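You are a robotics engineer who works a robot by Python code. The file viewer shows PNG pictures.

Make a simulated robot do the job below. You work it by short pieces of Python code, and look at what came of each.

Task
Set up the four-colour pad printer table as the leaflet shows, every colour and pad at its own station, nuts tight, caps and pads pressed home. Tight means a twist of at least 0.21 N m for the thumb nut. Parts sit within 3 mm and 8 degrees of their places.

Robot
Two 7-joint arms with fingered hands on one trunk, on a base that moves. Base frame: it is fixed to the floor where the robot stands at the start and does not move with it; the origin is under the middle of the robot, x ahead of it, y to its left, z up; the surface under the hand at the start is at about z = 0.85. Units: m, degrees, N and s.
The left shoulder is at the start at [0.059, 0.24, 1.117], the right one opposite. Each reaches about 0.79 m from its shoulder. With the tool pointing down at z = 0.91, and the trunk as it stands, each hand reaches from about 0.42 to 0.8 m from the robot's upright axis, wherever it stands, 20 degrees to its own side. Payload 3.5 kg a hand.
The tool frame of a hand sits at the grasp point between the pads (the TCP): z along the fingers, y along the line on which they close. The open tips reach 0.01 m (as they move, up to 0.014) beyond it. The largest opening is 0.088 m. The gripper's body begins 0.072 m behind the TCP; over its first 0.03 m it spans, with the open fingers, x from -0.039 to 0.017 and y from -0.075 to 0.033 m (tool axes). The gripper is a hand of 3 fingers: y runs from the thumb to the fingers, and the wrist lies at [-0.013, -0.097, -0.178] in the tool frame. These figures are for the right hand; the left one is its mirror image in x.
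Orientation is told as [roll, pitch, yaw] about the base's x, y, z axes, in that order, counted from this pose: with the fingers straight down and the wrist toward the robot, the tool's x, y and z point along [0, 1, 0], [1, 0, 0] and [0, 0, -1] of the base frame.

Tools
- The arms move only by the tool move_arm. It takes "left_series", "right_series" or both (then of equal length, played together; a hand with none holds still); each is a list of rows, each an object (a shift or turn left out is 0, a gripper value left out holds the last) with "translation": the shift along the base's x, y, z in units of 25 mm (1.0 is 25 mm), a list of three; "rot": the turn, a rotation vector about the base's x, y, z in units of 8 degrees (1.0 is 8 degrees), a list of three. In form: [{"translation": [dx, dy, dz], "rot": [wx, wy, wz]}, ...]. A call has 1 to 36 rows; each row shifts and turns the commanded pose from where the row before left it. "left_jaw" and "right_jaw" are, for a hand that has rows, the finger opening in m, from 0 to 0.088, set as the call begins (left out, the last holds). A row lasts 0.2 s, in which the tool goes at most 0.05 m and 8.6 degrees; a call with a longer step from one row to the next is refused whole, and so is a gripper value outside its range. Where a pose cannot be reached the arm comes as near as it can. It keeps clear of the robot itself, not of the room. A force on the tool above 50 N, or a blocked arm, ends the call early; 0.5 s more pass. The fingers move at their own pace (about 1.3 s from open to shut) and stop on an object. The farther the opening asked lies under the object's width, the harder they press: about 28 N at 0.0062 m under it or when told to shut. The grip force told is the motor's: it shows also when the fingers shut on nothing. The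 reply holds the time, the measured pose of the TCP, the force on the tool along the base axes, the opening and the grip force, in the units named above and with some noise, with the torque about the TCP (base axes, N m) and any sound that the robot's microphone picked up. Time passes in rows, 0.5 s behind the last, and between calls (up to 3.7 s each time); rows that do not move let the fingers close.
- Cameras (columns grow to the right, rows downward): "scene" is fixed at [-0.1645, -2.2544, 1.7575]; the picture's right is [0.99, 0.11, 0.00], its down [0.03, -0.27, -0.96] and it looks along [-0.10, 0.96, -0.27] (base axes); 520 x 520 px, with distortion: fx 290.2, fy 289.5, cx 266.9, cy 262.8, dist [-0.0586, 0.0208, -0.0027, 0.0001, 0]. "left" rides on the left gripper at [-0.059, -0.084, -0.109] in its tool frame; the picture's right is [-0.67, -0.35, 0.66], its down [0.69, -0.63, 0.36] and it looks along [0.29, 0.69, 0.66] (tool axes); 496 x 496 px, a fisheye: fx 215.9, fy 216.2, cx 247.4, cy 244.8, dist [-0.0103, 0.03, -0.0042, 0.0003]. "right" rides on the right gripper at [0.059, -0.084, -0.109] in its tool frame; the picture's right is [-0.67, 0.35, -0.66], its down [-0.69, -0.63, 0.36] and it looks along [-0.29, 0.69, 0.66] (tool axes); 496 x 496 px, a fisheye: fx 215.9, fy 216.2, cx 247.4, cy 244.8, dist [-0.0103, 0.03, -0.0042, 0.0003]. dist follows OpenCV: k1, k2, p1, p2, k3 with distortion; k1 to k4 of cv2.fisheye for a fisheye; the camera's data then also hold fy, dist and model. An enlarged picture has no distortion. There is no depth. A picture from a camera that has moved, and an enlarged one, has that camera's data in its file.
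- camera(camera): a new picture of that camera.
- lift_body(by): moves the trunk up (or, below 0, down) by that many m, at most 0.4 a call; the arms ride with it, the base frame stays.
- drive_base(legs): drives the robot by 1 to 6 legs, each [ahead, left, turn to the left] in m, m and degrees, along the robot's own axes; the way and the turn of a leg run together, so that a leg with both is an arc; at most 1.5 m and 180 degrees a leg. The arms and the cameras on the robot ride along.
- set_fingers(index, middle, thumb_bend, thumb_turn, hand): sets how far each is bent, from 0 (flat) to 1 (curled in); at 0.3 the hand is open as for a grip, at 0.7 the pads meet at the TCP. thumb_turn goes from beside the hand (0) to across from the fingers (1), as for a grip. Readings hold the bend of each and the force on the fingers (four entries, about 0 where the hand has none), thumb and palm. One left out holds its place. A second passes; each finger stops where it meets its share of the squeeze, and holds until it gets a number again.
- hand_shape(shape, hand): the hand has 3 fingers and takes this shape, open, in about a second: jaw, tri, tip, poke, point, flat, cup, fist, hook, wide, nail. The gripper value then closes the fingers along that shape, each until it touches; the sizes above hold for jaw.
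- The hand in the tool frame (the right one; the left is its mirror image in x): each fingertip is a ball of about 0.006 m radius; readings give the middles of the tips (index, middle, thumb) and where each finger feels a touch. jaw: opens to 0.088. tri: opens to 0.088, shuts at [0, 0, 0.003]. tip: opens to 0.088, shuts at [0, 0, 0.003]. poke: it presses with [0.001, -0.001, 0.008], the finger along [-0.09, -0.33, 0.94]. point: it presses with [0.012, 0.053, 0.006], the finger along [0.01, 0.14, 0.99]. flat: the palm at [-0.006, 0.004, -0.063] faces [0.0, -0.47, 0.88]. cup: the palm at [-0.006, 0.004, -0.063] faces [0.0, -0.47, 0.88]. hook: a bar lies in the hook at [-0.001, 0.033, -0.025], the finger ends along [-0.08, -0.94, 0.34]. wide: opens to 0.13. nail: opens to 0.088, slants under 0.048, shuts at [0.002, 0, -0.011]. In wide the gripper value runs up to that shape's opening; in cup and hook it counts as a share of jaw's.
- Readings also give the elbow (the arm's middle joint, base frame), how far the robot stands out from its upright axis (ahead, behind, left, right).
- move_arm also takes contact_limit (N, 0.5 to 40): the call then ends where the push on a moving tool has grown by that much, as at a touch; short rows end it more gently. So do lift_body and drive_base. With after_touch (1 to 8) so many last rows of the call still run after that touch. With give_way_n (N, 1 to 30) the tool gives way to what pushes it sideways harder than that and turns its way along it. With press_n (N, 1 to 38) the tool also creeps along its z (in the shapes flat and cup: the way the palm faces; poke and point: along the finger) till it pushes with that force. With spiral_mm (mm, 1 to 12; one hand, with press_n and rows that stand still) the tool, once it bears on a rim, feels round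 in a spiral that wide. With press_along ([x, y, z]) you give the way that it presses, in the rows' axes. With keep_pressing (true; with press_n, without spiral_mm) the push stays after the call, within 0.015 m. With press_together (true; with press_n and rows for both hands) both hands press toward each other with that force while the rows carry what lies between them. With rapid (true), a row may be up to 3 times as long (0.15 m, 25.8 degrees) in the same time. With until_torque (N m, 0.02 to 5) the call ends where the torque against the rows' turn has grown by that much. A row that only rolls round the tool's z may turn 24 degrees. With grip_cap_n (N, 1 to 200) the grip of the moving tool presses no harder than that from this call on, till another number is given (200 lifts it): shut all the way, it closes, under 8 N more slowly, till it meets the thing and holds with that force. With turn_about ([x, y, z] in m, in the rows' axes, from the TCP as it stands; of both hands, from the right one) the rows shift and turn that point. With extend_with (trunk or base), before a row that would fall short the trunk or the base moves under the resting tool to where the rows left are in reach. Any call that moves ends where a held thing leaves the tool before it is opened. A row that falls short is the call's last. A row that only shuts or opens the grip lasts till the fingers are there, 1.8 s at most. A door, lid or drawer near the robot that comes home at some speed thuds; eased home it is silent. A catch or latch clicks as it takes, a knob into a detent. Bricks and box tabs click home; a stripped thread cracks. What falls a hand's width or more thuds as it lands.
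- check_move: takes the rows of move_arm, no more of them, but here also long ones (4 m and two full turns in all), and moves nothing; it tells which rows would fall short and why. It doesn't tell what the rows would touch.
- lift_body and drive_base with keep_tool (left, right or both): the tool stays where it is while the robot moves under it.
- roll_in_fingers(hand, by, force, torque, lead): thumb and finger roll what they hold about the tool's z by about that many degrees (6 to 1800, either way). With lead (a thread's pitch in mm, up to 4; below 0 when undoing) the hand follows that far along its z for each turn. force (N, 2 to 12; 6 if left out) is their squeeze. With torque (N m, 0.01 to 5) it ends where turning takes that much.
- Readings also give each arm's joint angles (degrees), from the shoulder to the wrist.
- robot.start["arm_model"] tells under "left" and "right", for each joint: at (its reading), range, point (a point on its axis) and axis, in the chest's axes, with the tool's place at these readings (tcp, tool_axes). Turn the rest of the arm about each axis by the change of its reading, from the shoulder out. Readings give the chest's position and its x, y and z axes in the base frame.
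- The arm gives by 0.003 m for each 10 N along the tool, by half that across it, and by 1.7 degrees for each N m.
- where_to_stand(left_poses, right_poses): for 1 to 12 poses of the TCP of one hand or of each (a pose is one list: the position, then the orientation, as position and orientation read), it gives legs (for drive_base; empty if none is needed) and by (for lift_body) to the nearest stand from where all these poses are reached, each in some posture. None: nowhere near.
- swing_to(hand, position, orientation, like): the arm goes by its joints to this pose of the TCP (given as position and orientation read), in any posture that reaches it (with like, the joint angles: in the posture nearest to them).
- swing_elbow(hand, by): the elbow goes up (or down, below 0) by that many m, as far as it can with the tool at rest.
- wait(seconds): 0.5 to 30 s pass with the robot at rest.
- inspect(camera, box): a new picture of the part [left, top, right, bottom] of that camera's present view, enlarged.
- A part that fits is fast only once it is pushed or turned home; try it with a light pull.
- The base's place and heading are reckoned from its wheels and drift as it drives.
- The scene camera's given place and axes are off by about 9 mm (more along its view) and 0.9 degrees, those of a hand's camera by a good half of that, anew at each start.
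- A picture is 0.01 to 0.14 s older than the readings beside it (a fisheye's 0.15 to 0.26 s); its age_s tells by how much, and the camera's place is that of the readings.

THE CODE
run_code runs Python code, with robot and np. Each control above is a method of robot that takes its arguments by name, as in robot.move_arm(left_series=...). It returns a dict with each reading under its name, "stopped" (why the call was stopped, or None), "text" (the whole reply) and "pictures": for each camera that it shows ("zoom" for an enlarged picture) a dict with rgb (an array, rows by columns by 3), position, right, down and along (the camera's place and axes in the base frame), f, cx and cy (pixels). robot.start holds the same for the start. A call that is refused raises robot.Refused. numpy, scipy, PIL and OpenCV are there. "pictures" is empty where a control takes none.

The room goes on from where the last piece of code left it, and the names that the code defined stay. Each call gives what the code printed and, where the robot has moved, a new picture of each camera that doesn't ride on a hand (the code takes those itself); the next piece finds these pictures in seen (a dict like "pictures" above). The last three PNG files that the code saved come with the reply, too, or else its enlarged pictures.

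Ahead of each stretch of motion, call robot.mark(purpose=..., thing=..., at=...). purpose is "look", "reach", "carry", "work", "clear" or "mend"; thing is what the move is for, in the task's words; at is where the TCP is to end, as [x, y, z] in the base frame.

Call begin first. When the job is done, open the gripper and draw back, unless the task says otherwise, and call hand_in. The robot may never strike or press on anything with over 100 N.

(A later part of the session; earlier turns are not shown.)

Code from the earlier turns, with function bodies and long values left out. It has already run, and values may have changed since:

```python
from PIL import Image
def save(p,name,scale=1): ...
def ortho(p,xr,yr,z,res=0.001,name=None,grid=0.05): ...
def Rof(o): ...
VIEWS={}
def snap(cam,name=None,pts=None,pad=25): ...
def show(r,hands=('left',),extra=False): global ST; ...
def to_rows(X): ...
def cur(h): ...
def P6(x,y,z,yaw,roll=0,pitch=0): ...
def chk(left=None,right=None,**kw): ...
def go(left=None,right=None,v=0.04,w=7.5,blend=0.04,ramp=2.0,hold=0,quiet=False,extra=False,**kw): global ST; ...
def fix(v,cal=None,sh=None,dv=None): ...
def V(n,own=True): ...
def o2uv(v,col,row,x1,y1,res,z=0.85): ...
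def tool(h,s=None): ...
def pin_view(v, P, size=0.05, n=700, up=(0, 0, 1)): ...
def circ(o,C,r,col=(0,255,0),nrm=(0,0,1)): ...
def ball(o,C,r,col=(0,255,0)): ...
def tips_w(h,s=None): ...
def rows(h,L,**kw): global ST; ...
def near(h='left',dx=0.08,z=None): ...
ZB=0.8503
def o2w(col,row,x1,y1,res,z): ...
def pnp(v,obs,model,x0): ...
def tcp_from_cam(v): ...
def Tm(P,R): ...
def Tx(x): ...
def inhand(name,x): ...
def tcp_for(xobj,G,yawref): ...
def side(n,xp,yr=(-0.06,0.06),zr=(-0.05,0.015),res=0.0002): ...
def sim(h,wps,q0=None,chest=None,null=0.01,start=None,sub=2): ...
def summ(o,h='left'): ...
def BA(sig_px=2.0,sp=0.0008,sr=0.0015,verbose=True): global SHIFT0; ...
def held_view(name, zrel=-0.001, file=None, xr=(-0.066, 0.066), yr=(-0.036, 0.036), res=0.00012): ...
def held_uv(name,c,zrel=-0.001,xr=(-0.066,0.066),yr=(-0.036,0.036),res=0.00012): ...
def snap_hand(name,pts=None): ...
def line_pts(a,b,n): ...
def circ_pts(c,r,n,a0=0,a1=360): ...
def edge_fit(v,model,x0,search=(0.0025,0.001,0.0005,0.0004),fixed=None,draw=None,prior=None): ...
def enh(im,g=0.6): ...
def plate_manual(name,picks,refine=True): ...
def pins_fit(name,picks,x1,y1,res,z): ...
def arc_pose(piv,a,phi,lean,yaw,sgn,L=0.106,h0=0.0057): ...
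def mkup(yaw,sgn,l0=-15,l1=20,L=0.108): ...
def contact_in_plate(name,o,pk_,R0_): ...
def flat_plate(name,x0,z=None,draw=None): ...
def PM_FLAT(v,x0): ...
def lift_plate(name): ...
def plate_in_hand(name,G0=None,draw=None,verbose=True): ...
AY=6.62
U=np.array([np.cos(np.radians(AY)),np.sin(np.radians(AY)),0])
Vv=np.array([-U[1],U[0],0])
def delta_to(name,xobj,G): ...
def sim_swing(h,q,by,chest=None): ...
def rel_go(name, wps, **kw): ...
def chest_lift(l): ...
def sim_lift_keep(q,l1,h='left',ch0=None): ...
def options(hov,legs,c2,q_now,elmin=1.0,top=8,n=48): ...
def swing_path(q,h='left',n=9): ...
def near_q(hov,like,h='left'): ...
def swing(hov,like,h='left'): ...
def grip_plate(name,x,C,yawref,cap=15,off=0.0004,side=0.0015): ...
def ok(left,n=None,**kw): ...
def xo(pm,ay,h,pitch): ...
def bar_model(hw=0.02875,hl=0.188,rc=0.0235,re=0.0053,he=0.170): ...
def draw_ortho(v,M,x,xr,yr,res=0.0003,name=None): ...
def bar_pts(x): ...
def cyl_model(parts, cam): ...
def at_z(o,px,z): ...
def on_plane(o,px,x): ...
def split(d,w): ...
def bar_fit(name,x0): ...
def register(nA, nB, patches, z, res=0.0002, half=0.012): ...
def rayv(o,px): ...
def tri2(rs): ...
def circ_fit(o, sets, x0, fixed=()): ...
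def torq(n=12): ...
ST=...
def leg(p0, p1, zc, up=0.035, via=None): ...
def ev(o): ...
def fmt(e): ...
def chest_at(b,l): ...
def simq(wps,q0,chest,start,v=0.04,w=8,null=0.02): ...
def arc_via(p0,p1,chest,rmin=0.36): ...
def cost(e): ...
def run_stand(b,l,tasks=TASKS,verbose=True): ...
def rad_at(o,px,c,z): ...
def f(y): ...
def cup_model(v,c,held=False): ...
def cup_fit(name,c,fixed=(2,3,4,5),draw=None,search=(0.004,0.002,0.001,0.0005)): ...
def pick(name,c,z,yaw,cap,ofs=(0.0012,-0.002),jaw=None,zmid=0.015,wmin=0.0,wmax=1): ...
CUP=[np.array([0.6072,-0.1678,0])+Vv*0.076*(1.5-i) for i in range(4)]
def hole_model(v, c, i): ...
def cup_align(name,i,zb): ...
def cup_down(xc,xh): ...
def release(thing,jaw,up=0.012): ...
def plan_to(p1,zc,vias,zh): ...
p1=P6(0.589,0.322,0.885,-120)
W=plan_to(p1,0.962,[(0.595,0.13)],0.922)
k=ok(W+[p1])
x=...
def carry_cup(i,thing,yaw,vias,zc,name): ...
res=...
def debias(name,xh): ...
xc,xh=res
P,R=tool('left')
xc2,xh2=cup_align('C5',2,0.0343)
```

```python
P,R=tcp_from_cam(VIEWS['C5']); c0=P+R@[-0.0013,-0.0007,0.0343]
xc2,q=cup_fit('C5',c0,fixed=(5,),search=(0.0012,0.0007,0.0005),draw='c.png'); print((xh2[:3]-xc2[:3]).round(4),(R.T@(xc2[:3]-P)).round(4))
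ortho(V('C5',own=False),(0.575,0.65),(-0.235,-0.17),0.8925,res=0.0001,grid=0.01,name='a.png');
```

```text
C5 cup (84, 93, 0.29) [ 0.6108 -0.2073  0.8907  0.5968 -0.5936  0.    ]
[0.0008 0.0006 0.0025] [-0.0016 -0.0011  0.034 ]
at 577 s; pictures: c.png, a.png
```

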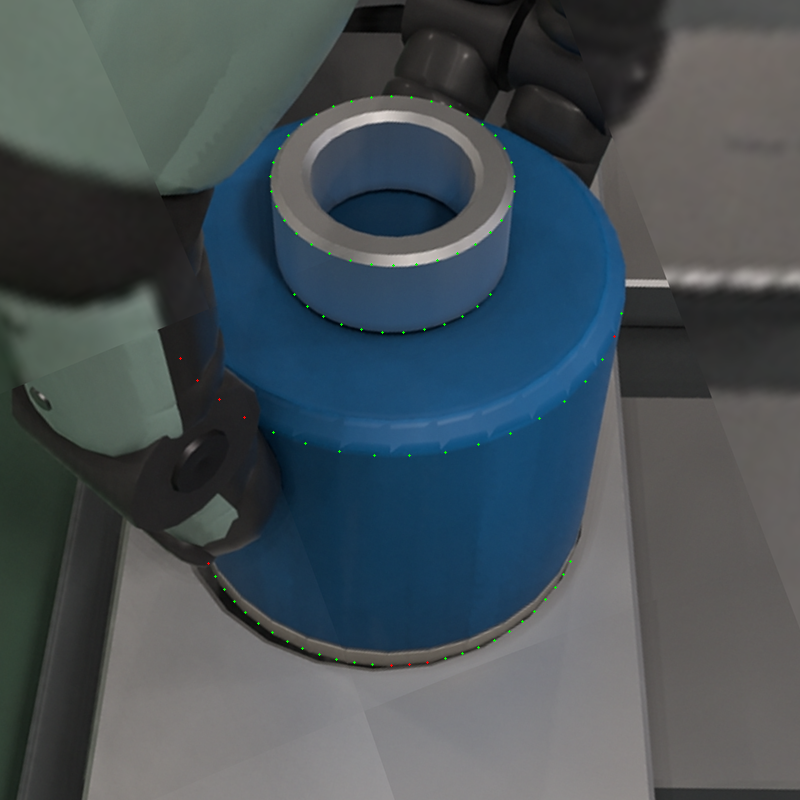

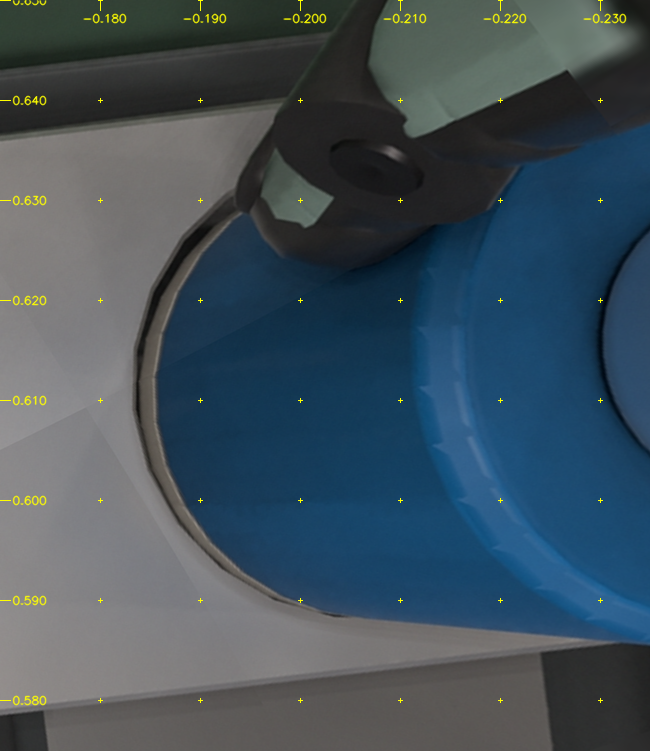

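```python
z0=ST['left_position'][2]
r=rows('left',[[0.0013,0.0002,0],[0,0,-0.0015],[0,0,-0.002],[0,0,-0.003],[0,0,-0.0035],[0,0,-0.003],[0,0,-0.0015],[0,0,-0.001],[0,0,0]],contact_limit=4.5); print('down',z0-r['left_position'][2])
P,R=tool('left'); v=snap('left','C6',[P,CUP[2]+[0,0,0.89]],pad=22)
P,R=tcp_from_cam(VIEWS['C6']); xc2,q=cup_fit('C6',P+R@[-0.0015,-0.001,0.034],fixed=(5,),search=(0.0012,0.0007,0.0005),draw='c.png')
```

```text
t=578.8 stopped=None
 left pos [0.6126, -0.207, 0.9103] ori [-0.1, 0.2, -115.5] F [0.1, -0.1, 0.9] T [-0.02, 0.05, -0.01] w 0.0380 grip 12.4 elbow [0.54, 0.13, 1.06] q [48, 26, -22, 67, 93, -90, -22]
   tips [[-0.0052, 0.0241, 0.0028], [0.0088, 0.0227, 0.0031], [-0.0007, -0.0274, 0.002]] ff [8.1, 3.2, 0.0, 0.0, 9.7, 0.0]
 base [0.1167, 0.1081, -46.1] chest [0.1131, 0.1096, 1.2322]
 left_touch: [[-0.0039, 0.0204, 0.0032], [0.0066, 0.0195, 0.0033], [-0.0021, -0.0231, 0.002]]
 left joints allow a turn about the tool's z of: [40.0, -170.0]
down 0.016100000000000003
C6 cup (59, 93, 0.23) [ 0.6111 -0.2074  0.8768 -0.3888  0.2408  0.    ]
at 579 s; pictures: scene, c.png
```

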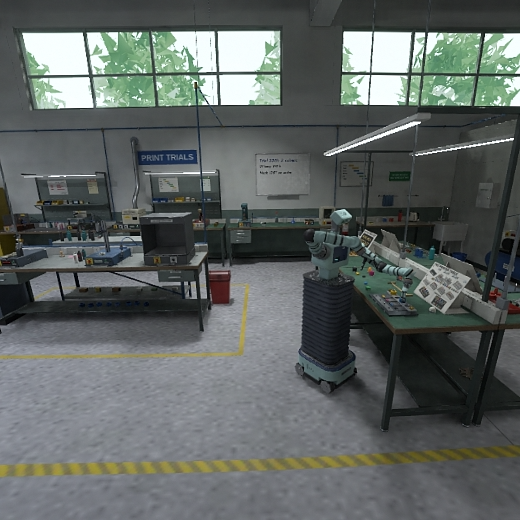

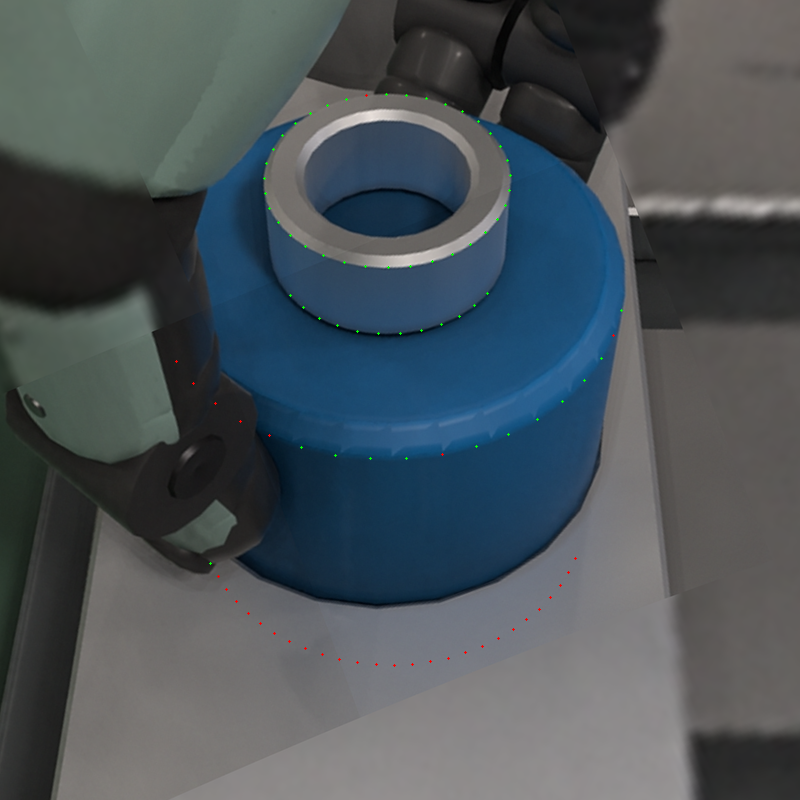

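```python
release('blue ink cup',0.062)
best=None
for yw in (-130,-115,-100,-85):
    p1=P6(0.58,0.55,0.885,yw); W=plan_to(p1,0.965,[(0.615,-0.10),(0.635,0.28)],0.924); e=ev(sim('left',W+[p1])); print(yw,fmt(e))
    if best is None or cost(e)<best[0]: best=(cost(e),p1,W)
_,p1,W=best; k=ok(W+[p1]); print(p1,k)
if k[0]:
    robot.mark(purpose='reach',thing='magenta ink cup',at=p1[:3].tolist())
    go(W,v=0.042,blend=0.04,hold=2,left_jaw=0.068)
    v=snap('left','C7',[[0.58,0.55,0.9],[0.58,0.55,0.855],[0.575,0.635,0.88],[0.44,0.575,0.86],[0.487,0.49,0.86],[0.8,0.41,0.87]],pad=25); save(v,'b.png',0.3)
    x,q=cup_fit('C7',[0.58,0.55,ZB],draw='c.png')
```

```text
-130 m   4 err 0.000 ez 1.061 dq  4 trav  525 q [ -38.   54.   45.   63.  148. -144.  -85.] E [0.39 0.52 1.12]
-115 m   8 err 0.000 ez 1.059 dq  5 trav  518 q [ -39.   51.   50.   63.  145. -138.  -78.] E [0.37 0.52 1.11]
-100 m  13 err 0.000 ez 1.058 dq  5 trav  510 q [ -40.   47.   55.   66.  142. -130.  -71.] E [0.35 0.52 1.1 ]
-85 m  17 err 0.000 ez 1.057 dq  5 trav  501 q [ -41.   42.   59.   70.  136. -120.  -64.] E [0.33 0.52 1.09]
[  0.58    0.55    0.885   0.      0.    -85.   ] (True, 'every row is in reach')
t=587.0 stopped=None
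 left pos [0.5818, 0.5489, 0.9245] ori [0.0, -0.1, -84.6] F [-0.1, 0.0, 0.2] T [0.02, 0.03, 0.04] w 0.0666 grip 0.0 elbow [0.32, 0.54, 1.12] q [-47, 44, 60, 76, 142, -120, -59]
 base [0.1167, 0.1081, -46.1] chest [0.1118, 0.1136, 1.2342]
 left_mean force: [0.09, 0.16, -0.22]
 right_mean force: [0.02, 0.3, 0.17]
 left joints allow a turn about the tool's z of: [160.0, -290.0]
C7 cup (81, 93, 0.43) [0.583  0.5475 0.8503 0.     0.     0.    ]
at 587 s; pictures: scene, b.png, c.png
```

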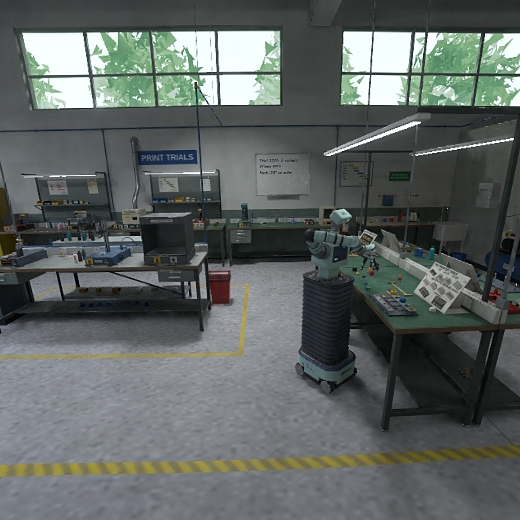

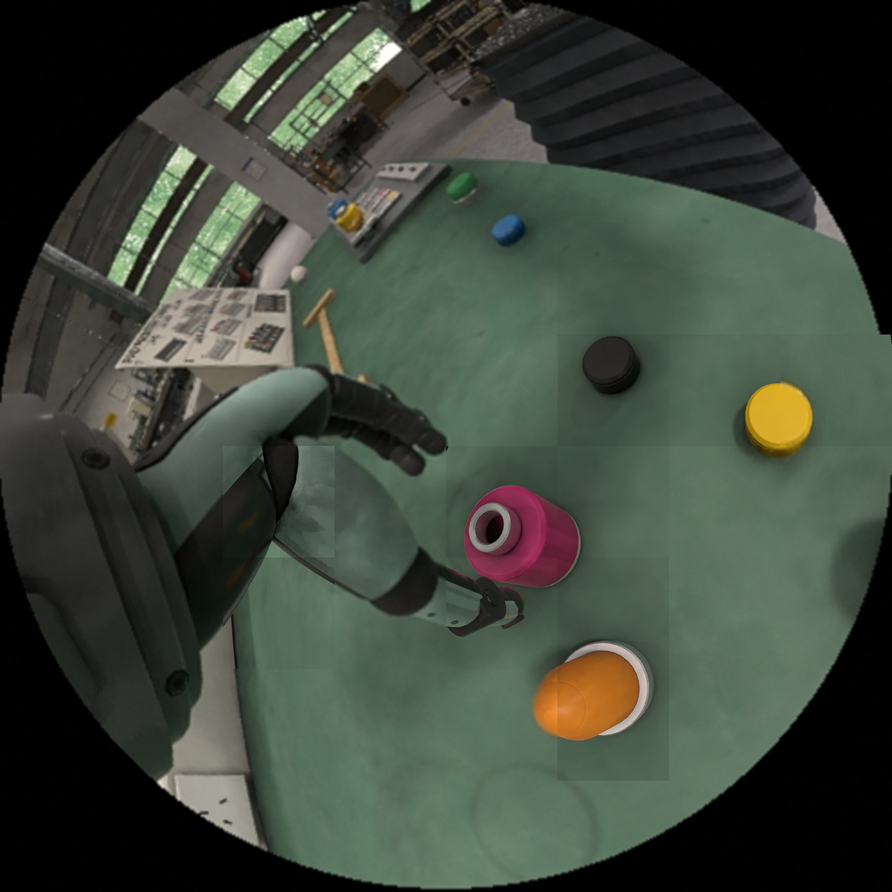

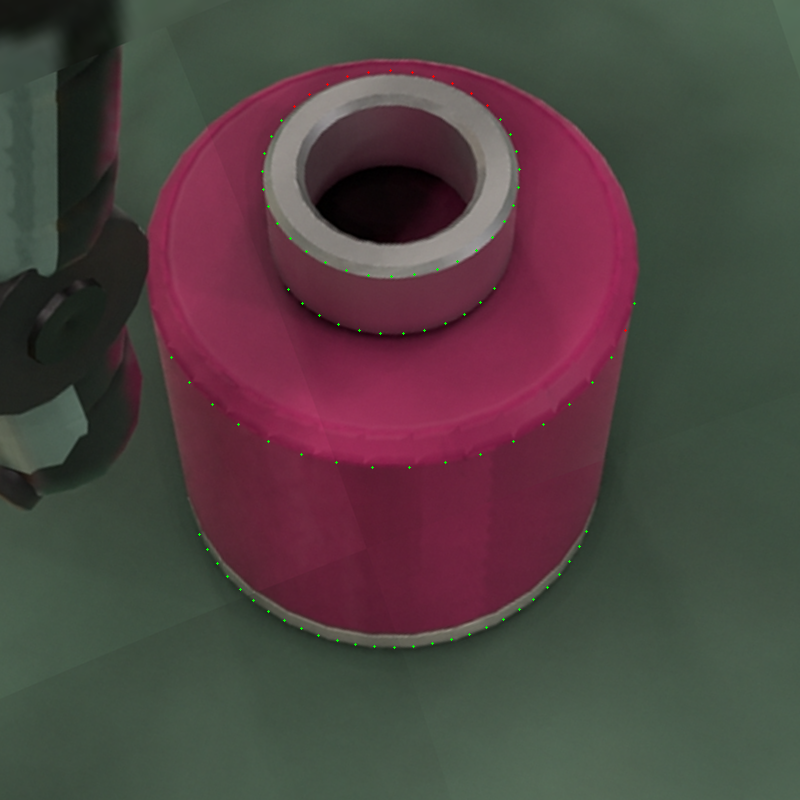

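```python
GH=[np.array([-0.0015,-0.002,0.0345])]
def cup_align(name,i,zb=None,g=None):
    v=V(name,own=False); P,R=tcp_from_cam(VIEWS[name]); best=None
    G0=GH[0] if g is None else g
    import io,contextlib
    for dd,sr in (([0,0,0],(0.0012,0.0007,0.0005)),([0,0,0],(0.003,0.0015,0.0008,0.0005)),([0,0.002,0],(0.002,0.001,0.0005)),([0,-0.002,0],(0.002,0.001,0.0005)),([0,0,0.002],(0.002,0.001,0.0005)),([0,0,-0.002],(0.002,0.001,0.0005)),([0.002,0,0],(0.002,0.001,0.0005)),([0.002,0.002,0],(0.002,0.001,0.0005))):
        with contextlib.redirect_stdout(io.StringIO()): x,q=cup_fit(name,P+R@(G0+dd),fixed=(5,),search=sr)
        if best is None or q[0]>best[1][0]: best=(x,q,edge_fit.last)
        if q[0]>80: break
    x,q,o1=best; GH[0]=R.T@(x[:3]-P)
    h0=[*CUP[i][:2],0.8925,0,0,AY]; xh,qh=edge_fit(v,hole_model(v,h0,i),h0,search=(0.003,0.0015,0.0008,0.0004),fixed=(3,4),draw=(None,800),prior=(np.array(h0),np.array([1,1,0.0005,1,1,0.3]))); o2=edge_fit.last
    Image.fromarray(np.hstack([o1['rgb'],o2['rgb']])).save('a.png')
    print(name,'cup',q,x.round(4),'in hand',GH[0].round(4),'hole',qh,xh.round(4),'delta',(xh[:3]-x[:3]).round(4)); return x,xh,q,qh
def carry_cup(i,thing,yaw,vias,zc,name):
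    h=CUP[i]-Rof(np.array([0,0,float(yaw)]))@[-0.0015,-0.002,0]; p1=P6(h[0],h[1],0.938,yaw)
    W=plan_to(p1,zc,vias,0.938); W[0][2]=0.94; W[-2][:2]=h[:2]+(W[-2][:2]-h[:2])*0.4; W[-2][2]=zc-0.006
    print(fmt(ev(sim('left',W+[P6(h[0],h[1],0.912,yaw)])))); k=ok(W+[P6(h[0],h[1],0.912,yaw)],v=0.03); print(k)
    if not k[0]: return None
    robot.mark(purpose='carry',thing=thing,at=[float(h[0]),float(h[1]),0.912])
    r=go(W,v=0.036,blend=0.025,hold=2,extra=True)
    P,R=tool('left'); hh=CUP[i]+[0,0,0.89]; v=snap('left',name,[P,hh,hh+Vv*0.05,hh+U*0.03,hh-U*0.03],pad=28); save(v,'b.png',0.3)
    GH[0]=np.array([-0.0015,-0.002,0.0345]); return cup_align(name,i)
if pick('C7',x,0.8843,-85,12,ofs=(0.0012,-0.003),zmid=0.022,wmin=0.03,wmax=0.046):
    res=carry_cup(1,'magenta ink cup',-115,[(0.625,0.33),(0.612,-0.02)],0.985,'C8')
```

```text
t=590.4 stopped=None
 left pos [0.5816, 0.5471, 0.8836] ori [-0.1, -0.1, -85.2] F [-0.4, 0.7, 0.1] T [-0.01, -0.01, 0.02] w 0.0372 grip 12.1 elbow [0.33, 0.52, 1.09] q [-42, 42, 58, 72, 136, -120, -63]
   tips [[-0.0055, 0.0233, 0.003], [0.0109, 0.0219, 0.0029], [-0.0001, -0.0281, 0.0028]] ff [8.1, 4.0, 0.1, 0.0, 12.0, 0.1]
 base [0.1167, 0.1081, -46.1] chest [0.112, 0.1133, 1.2338]
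 left_mean force: [0.09, 0.2, 0.14]
 left_touch: [[-0.0055, 0.0204, 0.0027], [0.0076, 0.0186, 0.0031], [0.0006, -0.0241, 0.0022]]
 right_mean force: [0.1, 0.15, -0.03]
 left joints allow a turn about the tool's z of: [160.0, -290.0]
m  18 err 0.000 ez 1.045 dq  5 trav  467 q [ 37.  36. -22.  85.  97. -90. -16.] E [0.55 0.21 1.04]
(True, 'every row is in reach')
t=596.5 stopped=None
 left pos [0.602, -0.1345, 0.9382] ori [0.0, 0.1, -114.8] F [0.4, 0.2, -1.1] T [-0.02, 0.03, -0.03] w 0.0361 grip 11.6 elbow [0.56, 0.22, 1.06] q [38, 40, -24, 90, 100, -91, -11]
   tips [[-0.0055, 0.0233, 0.003], [0.0092, 0.0224, 0.0032], [-0.0007, -0.0273, 0.0027]] ff [7.6, 4.2, 0.1, 0.1, 11.4, 0.0]
 base [0.1167, 0.1081, -46.1] chest [0.1128, 0.1101, 1.2318]
 left_mean force: [0.19, 0.04, -1.45]
 left_touch: [[-0.0048, 0.0206, 0.0032], [0.0081, 0.0174, 0.0031], [-0.0016, -0.0236, 0.0037]]
 right_mean force: [-0.18, -0.09, 0.03]
 left joints allow a turn about the tool's z of: [220.0, -160.0]
C8 cup (82, 93, 0.31) [ 0.6018 -0.1317  0.9048  0.8816  0.7114  0.    ] in hand [-0.     -0.0019  0.0335] hole (49, 52, 0.37) [ 0.6028 -0.1307  0.8934  0.      0.      6.5697] delta [ 0.001   0.001  -0.0114]
at 596 s; pictures: scene, b.png, a.png
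```

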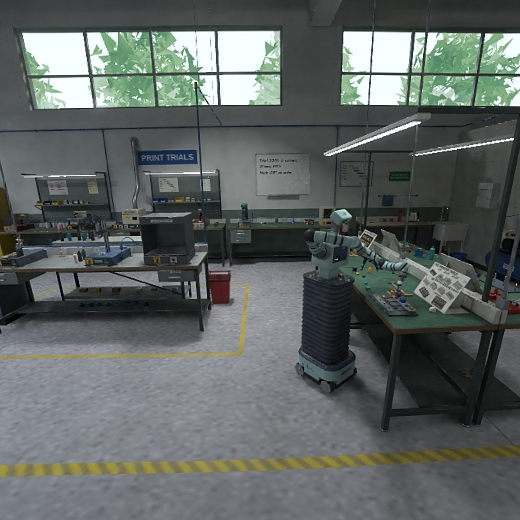

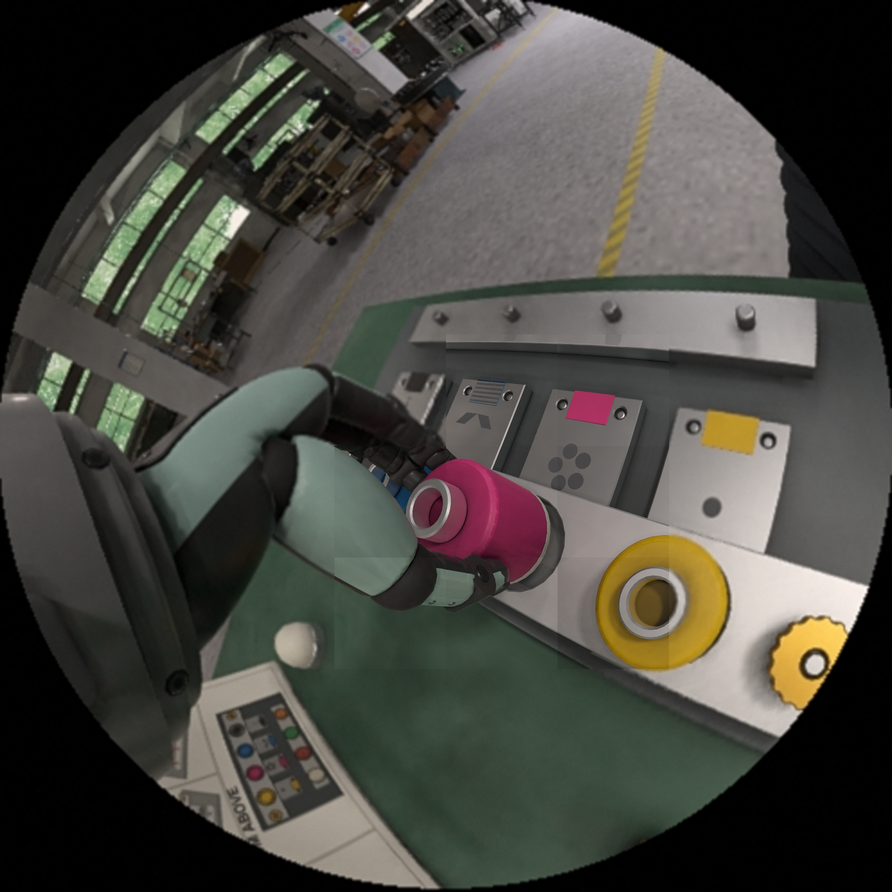

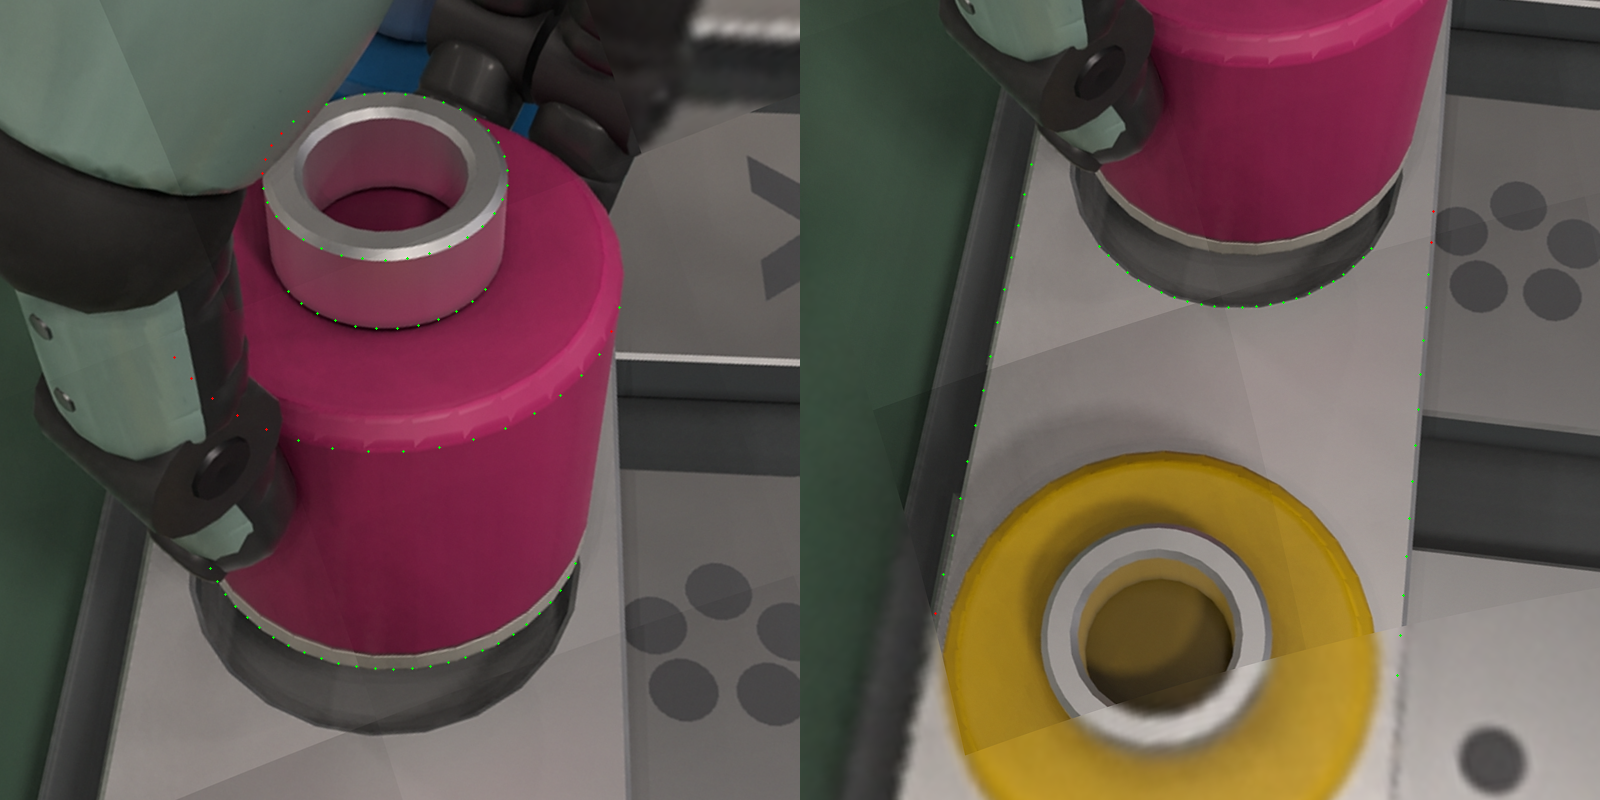

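```python
xc,xh,q,qh=res; xh=xh.copy(); xh[2]=0.893
left=cup_down(xc,xh)
P,R=tool('left'); v=snap('left','C9',[P,CUP[1]+[0,0,0.89]],pad=22)
P,R=tcp_from_cam(VIEWS['C9']); xc2,q=cup_fit('C9',P+R@GH[0],fixed=(5,),search=(0.0012,0.0007,0.0005),draw='c.png')
```

```text
t=599.2 stopped=None
 left pos [0.6029, -0.1328, 0.9118] ori [0.0, 0.1, -114.8] F [-2.7, -0.7, 0.7] T [-0.02, -0.01, 0.0] w 0.0358 grip 12.0 elbow [0.56, 0.22, 1.05] q [37, 38, -24, 87, 98, -88, -15]
   tips [[-0.0055, 0.0233, 0.003], [0.0091, 0.0221, 0.0034], [0.0003, -0.0286, 0.0029]] ff [8.3, 4.4, 0.0, 0.1, 11.1, 0.0]
 base [0.1166, 0.1081, -46.1] chest [0.1104, 0.1102, 1.2314]
 left_touch: [[-0.0053, 0.0208, 0.0025], [0.0085, 0.0176, 0.0042], [-0.0001, -0.0241, 0.0022]]
 left joints allow a turn about the tool's z of: [220.0, -150.0]
went down 0.0264 of 0.0281
C9 cup (42, 93, 0.51) [ 0.6012 -0.1312  0.874   3.9804  4.238   0.    ]
at 599 s; pictures: scene, c.png
```

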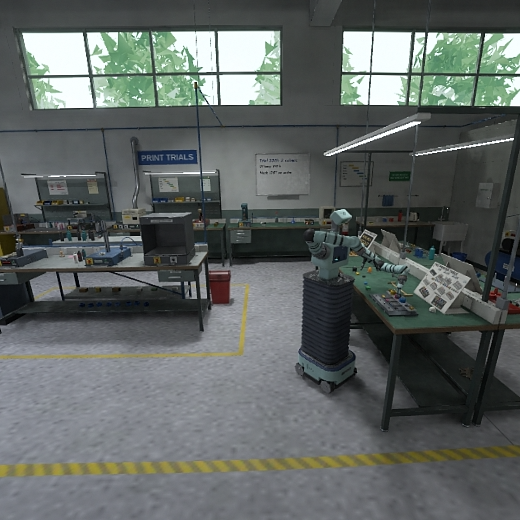

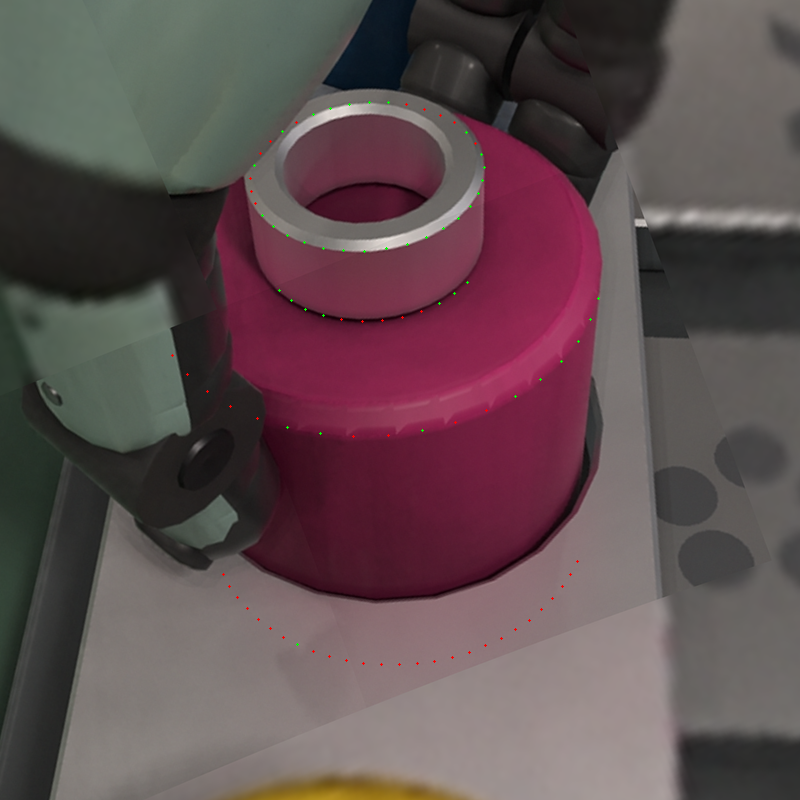

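```python
r=rows('left',[[-0.0014,-0.0002,-0.0006]],quiet=True); print(r['left_position'],r['left_contact_force'])
release('magenta ink cup',0.062)
v=snap('left','C10',[CUP[1]+[0,0,0.91]],pad=25); xc2,q=cup_fit('C10',[*CUP[1][:2],0.8767],fixed=(5,),search=(0.003,0.0015,0.0007,0.0005),draw='a.png')
best=None
for yw in (-100,-80,-60,-40,-20):
  for vias in ([(0.62,-0.04),(0.65,0.30),(0.55,0.56)],[(0.62,-0.04),(0.62,0.36)]):
    p1=P6(0.435,0.67,0.885,yw); W=plan_to(p1,0.968,vias,0.924); e=ev(sim('left',W+[p1])); print(yw,fmt(e))
    if best is None or cost(e)<best[0]: best=(cost(e),p1,W)
_,p1,W=best; k=ok(W+[p1]); print(p1,k)
```

```text
[0.6026, -0.1328, 0.9114] [-2.6, -0.7, 2.1]
C10 cup (44, 93, 0.57) [ 0.6028 -0.1306  0.8734  5.6662  3.4276  0.    ]
-100 m   4 err 0.000 ez 1.057 dq  4 trav  554 q [ -51.   42.   63.   48.  146. -143.  -89.] E [0.29 0.54 1.13]
-100 m   3 err 0.000 ez 1.057 dq  5 trav  565 q [ -51.   42.   62.   48.  146. -142.  -90.] E [0.29 0.54 1.13]
-80 m   4 err 0.000 ez 1.057 dq  4 trav  541 q [ -52.   37.   68.   51.  143. -133.  -80.] E [0.27 0.54 1.12]
-80 m   3 err 0.000 ez 1.057 dq  5 trav  554 q [ -52.   37.   67.   51.  143. -132.  -80.] E [0.27 0.54 1.12]
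-60 m   5 err 0.000 ez 1.057 dq  5 trav  523 q [ -53.   30.   72.   59.  138. -120.  -70.] E [0.24 0.53 1.11]
-60 m   4 err 0.000 ez 1.057 dq  5 trav  535 q [ -53.   30.   72.   58.  138. -119.  -70.] E [0.24 0.53 1.11]
-40 m   5 err 0.000 ez 1.057 dq  5 trav  501 q [ -53.   22.   76.   68.  130. -105.  -59.] E [0.2  0.51 1.09]
-40 m   4 err 0.000 ez 1.057 dq  5 trav  514 q [ -54.   22.   75.   68.  130. -105.  -59.] E [0.2  0.51 1.1 ]
-20 m   5 err 0.000 ez 1.057 dq  5 trav  476 q [-54.  15.  77.  78. 119. -91. -46.] E [0.17 0.49 1.08]
-20 m   4 err 0.000 ez 1.057 dq  5 trav  490 q [-54.  15.  76.  78. 120. -90. -46.] E [0.17 0.49 1.09]
[  0.435   0.67    0.885   0.      0.    -20.   ] (True, 'every row is in reach')
at 602 s; pictures: scene, a.png
```

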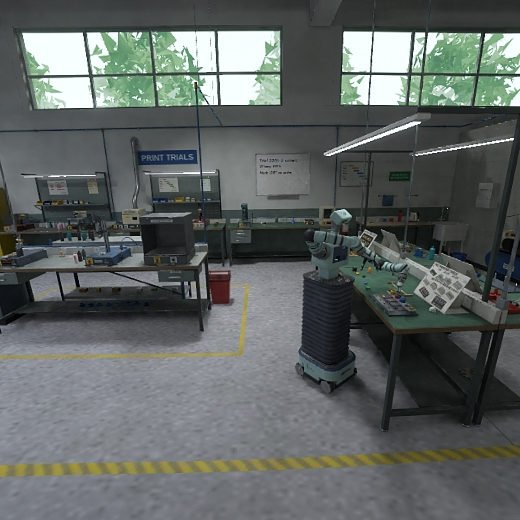

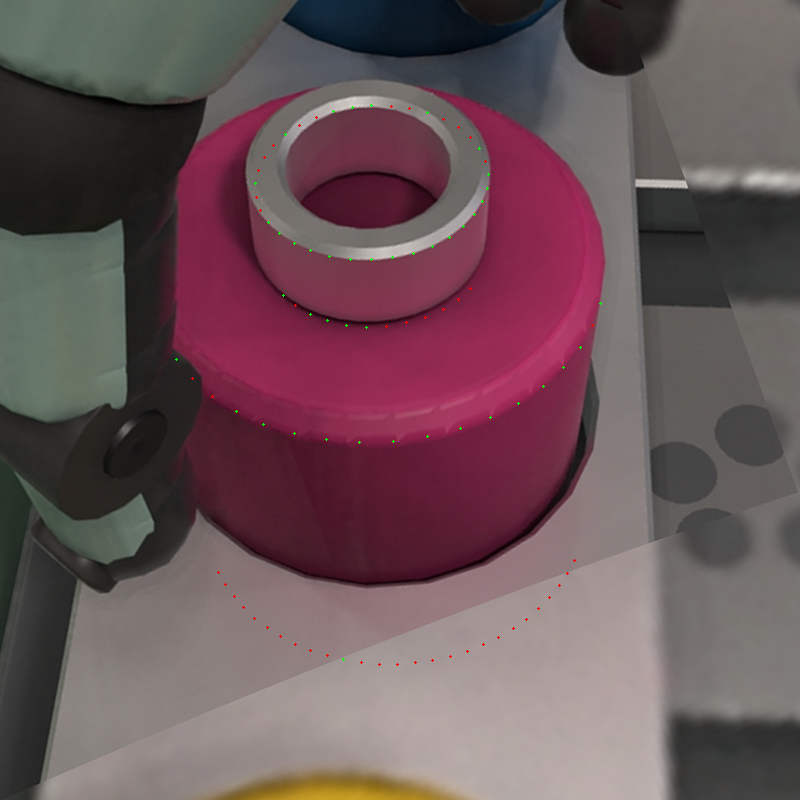

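```python
r=robot.wait(seconds=0.5); show(r,extra=True)
v=snap('left','C11',[CUP[1]+[0,0,0.92],CUP[1]+[0,0,0.89],CUP[0]+[0,0,0.92],CUP[2]+[0,0,0.92]],pad=30); v=V('C11',own=False)
oc=pin_view(v,CUP[1]+[0,0,0.905],0.075,1000); Image.fromarray(enh(oc['rgb'],0.8)).save('a.png')
im=ortho(v,(0.56,0.65),(-0.225,-0.025),0.9272,res=0.00014,grid=0.01); Image.fromarray(enh(im,0.85)).save('b.png'); print(CUP)
```

```text
t=602.6 stopped=None
 left pos [0.6036, -0.1328, 0.9259] ori [0.0, 0.1, -114.8] F [0.3, -0.2, -1.3] T [0.04, 0.04, 0.06] w 0.0641 grip 0.1 elbow [0.56, 0.22, 1.05] q [38, 39, -24, 89, 99, -90, -13]
   tips [[-0.005, 0.0362, 0.0038], [0.0091, 0.0372, 0.0041], [0.0007, -0.0385, 0.0026]] ff [0.1, 0.0, 0.0, 0.0, 0.0, 0.0]
 base [0.1167, 0.1081, -46.1] chest [0.1118, 0.1109, 1.232]
 left_mean force: [0.13, 0.06, 0.09]
 right_mean force: [-0.71, 0.09, 0.24]
[array([ 0.59405764, -0.05456009,  0.        ]), array([ 0.60281921, -0.13005336,  0.        ]), array([ 0.61158079, -0.20554664,  0.        ]), array([ 0.62034236, -0.28103991,  0.        ])]
at 603 s; pictures: scene, a.png, b.png
```

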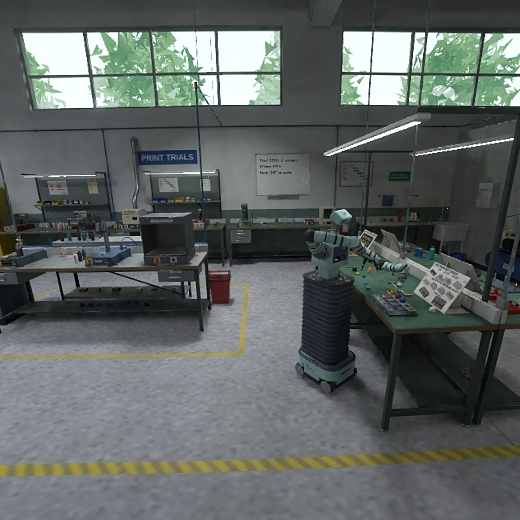

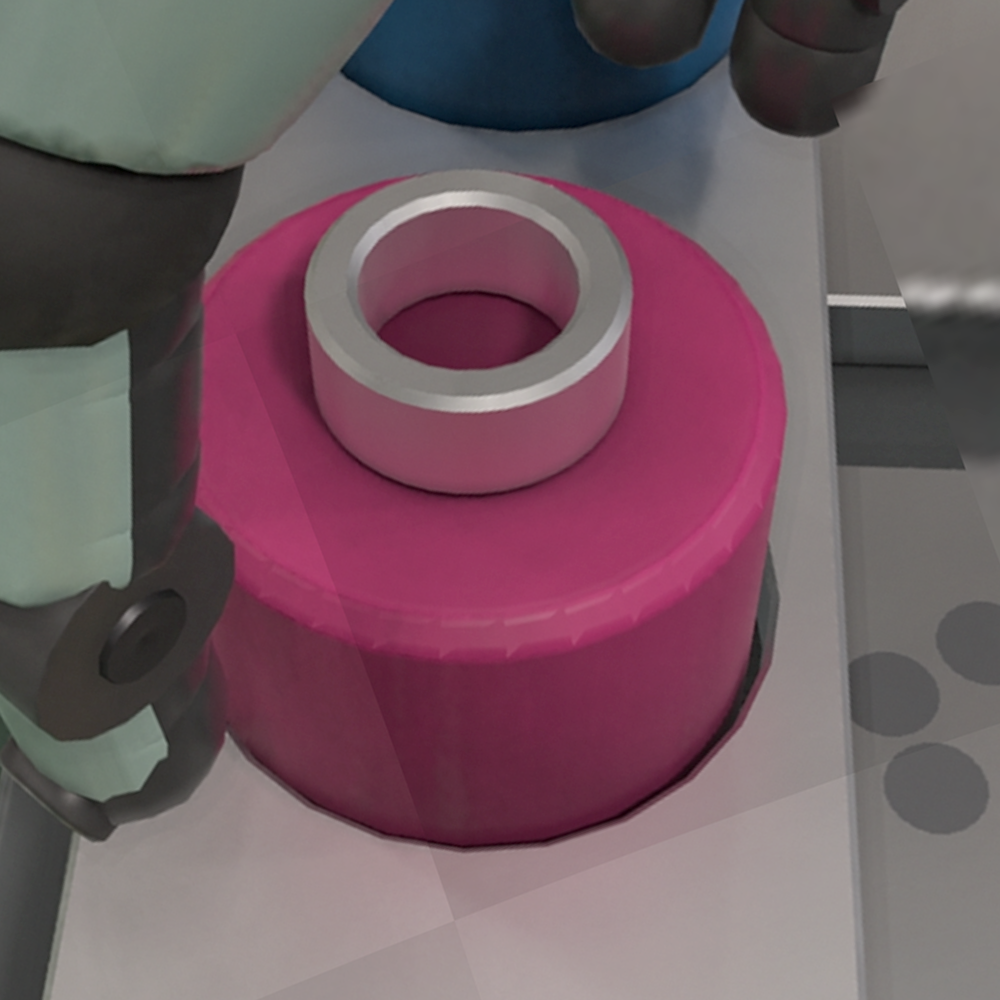

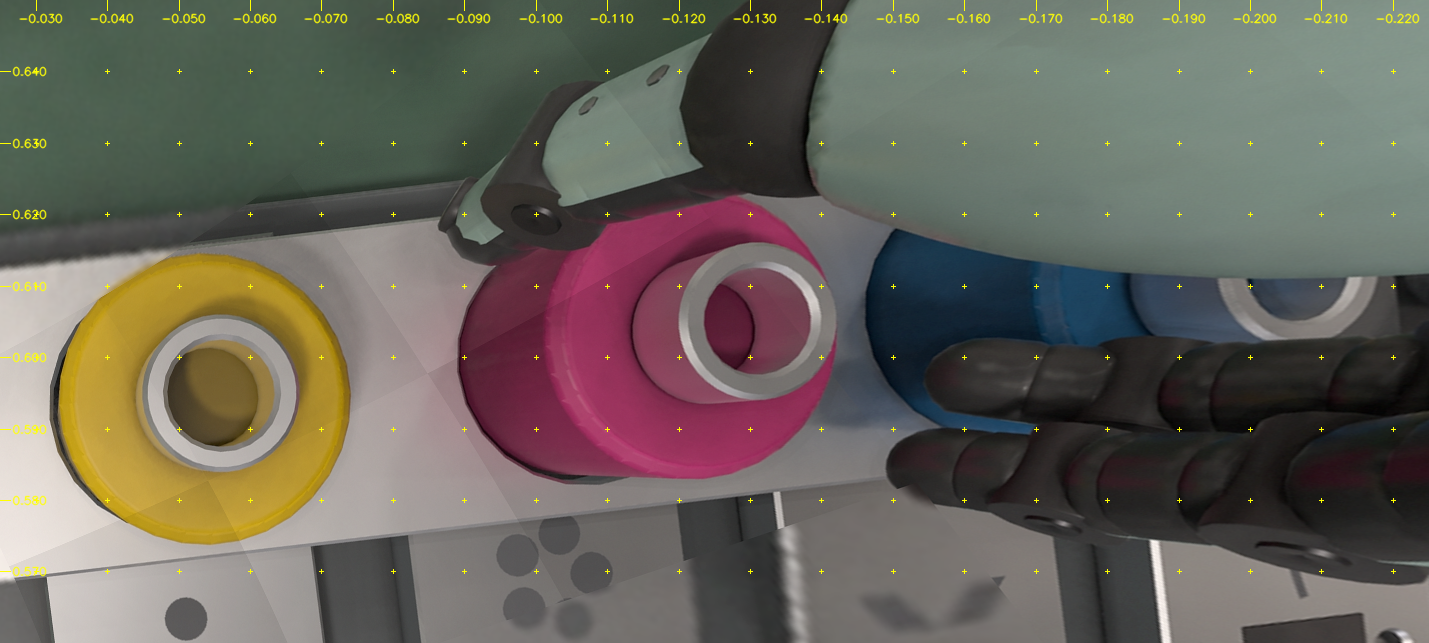

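```python
p1=P6(0.435,0.67,0.885,-40); W=plan_to(p1,0.968,[(0.62,-0.04),(0.65,0.30),(0.55,0.56)],0.924); k=ok(W+[p1]); print(k)
if k[0]:
    robot.mark(purpose='reach',thing='black ink cup',at=p1[:3].tolist())
    go(W,v=0.042,blend=0.06,hold=2,left_jaw=0.068)
    v=snap('left','C12',[[0.435,0.67,0.9],[0.435,0.67,0.855],[0.575,0.635,0.88],[0.575,0.635,0.855],[0.44,0.575,0.86],[0.487,0.49,0.86]],pad=25); save(v,'b.png',0.3)
    x,q=cup_fit('C12',[0.435,0.67,ZB],draw='c.png')
```

```text
(True, 'every row is in reach')
t=608.6 stopped=None
 left pos [0.4352, 0.6732, 0.9239] ori [0.1, -0.2, -40.2] F [-0.1, 0.4, -0.1] T [-0.01, 0.0, 0.02] w 0.0695 grip 0.0 elbow [0.2, 0.51, 1.09] q [-52, 22, 86, 72, 131, -118, -48]
 base [0.1167, 0.1081, -46.1] chest [0.1108, 0.1126, 1.233]
 left_mean force: [0.02, 0.04, -0.14]
 right_mean force: [0.02, 0.15, -0.11]
 left joints allow a turn about the tool's z of: [180.0, -250.0]
C12 cup (91, 93, 0.34) [0.4393 0.6685 0.8503 0.     0.     0.    ]
at 609 s; pictures: scene, b.png, c.png
```

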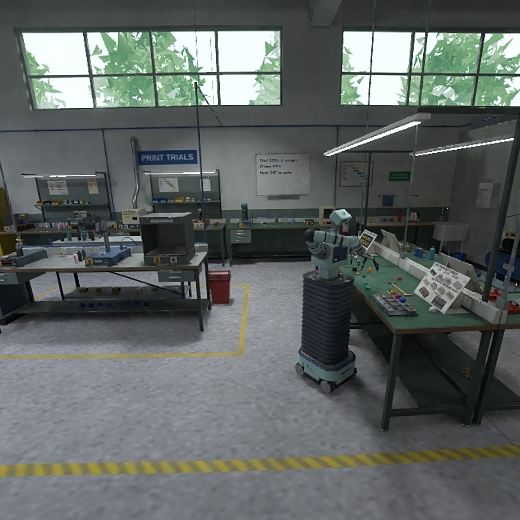

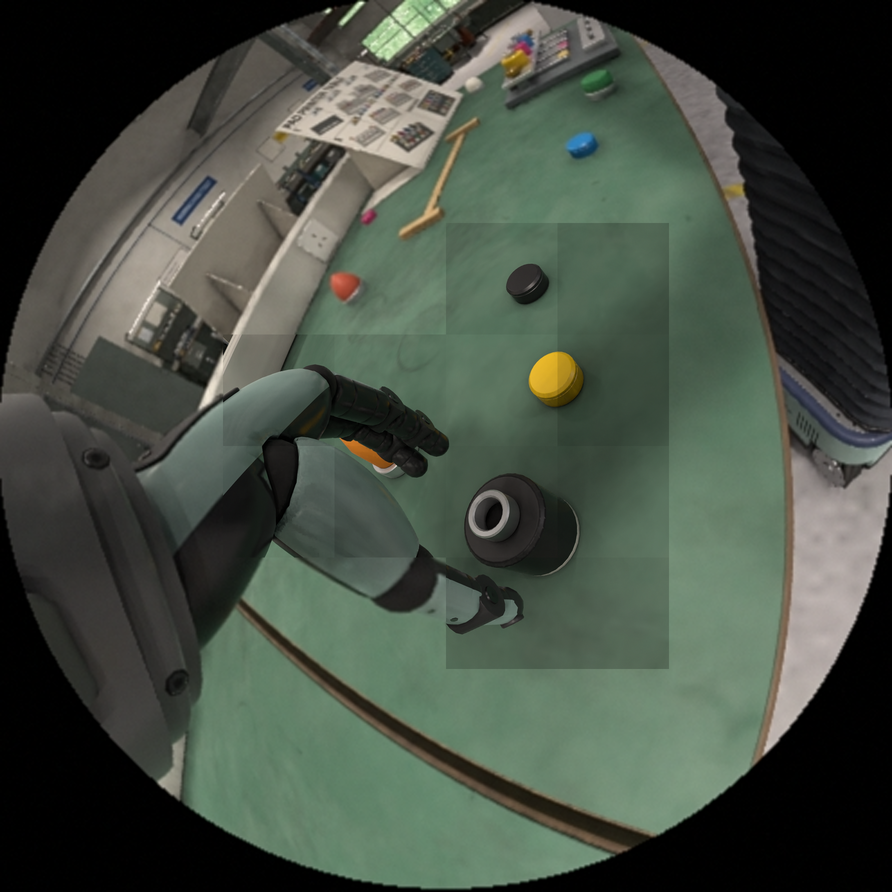

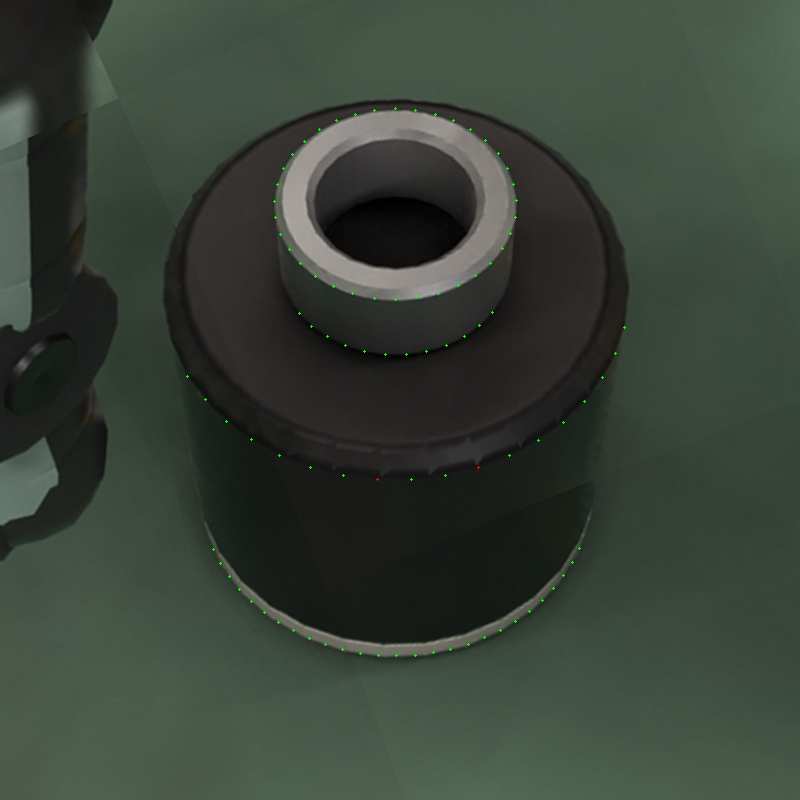

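```python
if pick('C12',x,0.8850,-40,12,ofs=(0.0008,-0.0025),zmid=0.022,wmin=0.03,wmax=0.046):
    res=carry_cup(3,'black ink cup',-50,[(0.55,0.56),(0.66,0.30),(0.635,-0.15)],0.985,'C13')
```

```text
t=612.5 stopped=None
 left pos [0.4412, 0.6632, 0.8853] ori [-0.1, 0.3, -39.7] F [0.3, -1.0, -0.1] T [-0.02, 0.0, 0.0] w 0.0352 grip 9.8 elbow [0.22, 0.5, 1.07] q [-47, 20, 84, 72, 125, -114, -51]
   tips [[-0.0059, 0.0179, 0.0032], [0.0093, 0.0187, 0.0025], [-0.0004, -0.0321, 0.0022]] ff [5.5, 3.2, 0.0, 0.0, 8.9, 0.1]
 base [0.1167, 0.1081, -46.1] chest [0.1109, 0.1126, 1.233]
 left_mean force: [0.0, 0.0, -0.07]
 left_touch: [[-0.0038, 0.0151, 0.0034], [0.0091, 0.0148, 0.0028], [-0.0004, -0.0281, 0.0022]]
 right_mean force: [-0.13, -0.08, -0.07]
 left joints allow a turn about the tool's z of: [170.0, -250.0]
m  13 err 0.000 ez 1.021 dq  5 trav  693 q [ 53.  15. -30.  65.  42. -81.  56.] E [0.51 0.08 1.06]
(True, 'every row is in reach')
t=620.5 stopped=None
 left pos [0.6207, -0.2809, 0.9349] ori [0.0, -0.2, -49.9] F [1.0, -0.8, -1.7] T [-0.01, 0.01, 0.01] w 0.0346 grip 11.8 elbow [0.51, 0.08, 1.06] q [53, 17, -30, 71, 44, -87, 59]
   tips [[-0.0059, 0.0179, 0.0032], [0.0093, 0.0187, 0.0025], [-0.0004, -0.0321, 0.0022]] ff [7.0, 4.3, 0.0, 0.1, 10.9, 0.1]
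 base [0.1167, 0.1081, -46.1] chest [0.1121, 0.1088, 1.2314]
 left_mean force: [0.11, 0.01, -1.44]
 left_touch: [[-0.0043, 0.0136, 0.003], [0.0088, 0.0147, 0.0025], [0.0005, -0.0279, 0.0022]]
 right_mean force: [0.1, 0.14, -0.26]
 left joints allow a turn about the tool's z of: [70.0, -70.0]
C13 cup (36, 93, 0.45) [ 0.6145 -0.2776  0.903   2.4238  3.7347  0.    ] in hand [-0.0017 -0.0064  0.0327] hole (28, 52, 0.4) [ 0.6206 -0.2798  0.8943  0.      0.      7.3306] delta [ 0.0061 -0.0022 -0.0087]
at 620 s; pictures: scene, b.png, a.png
```

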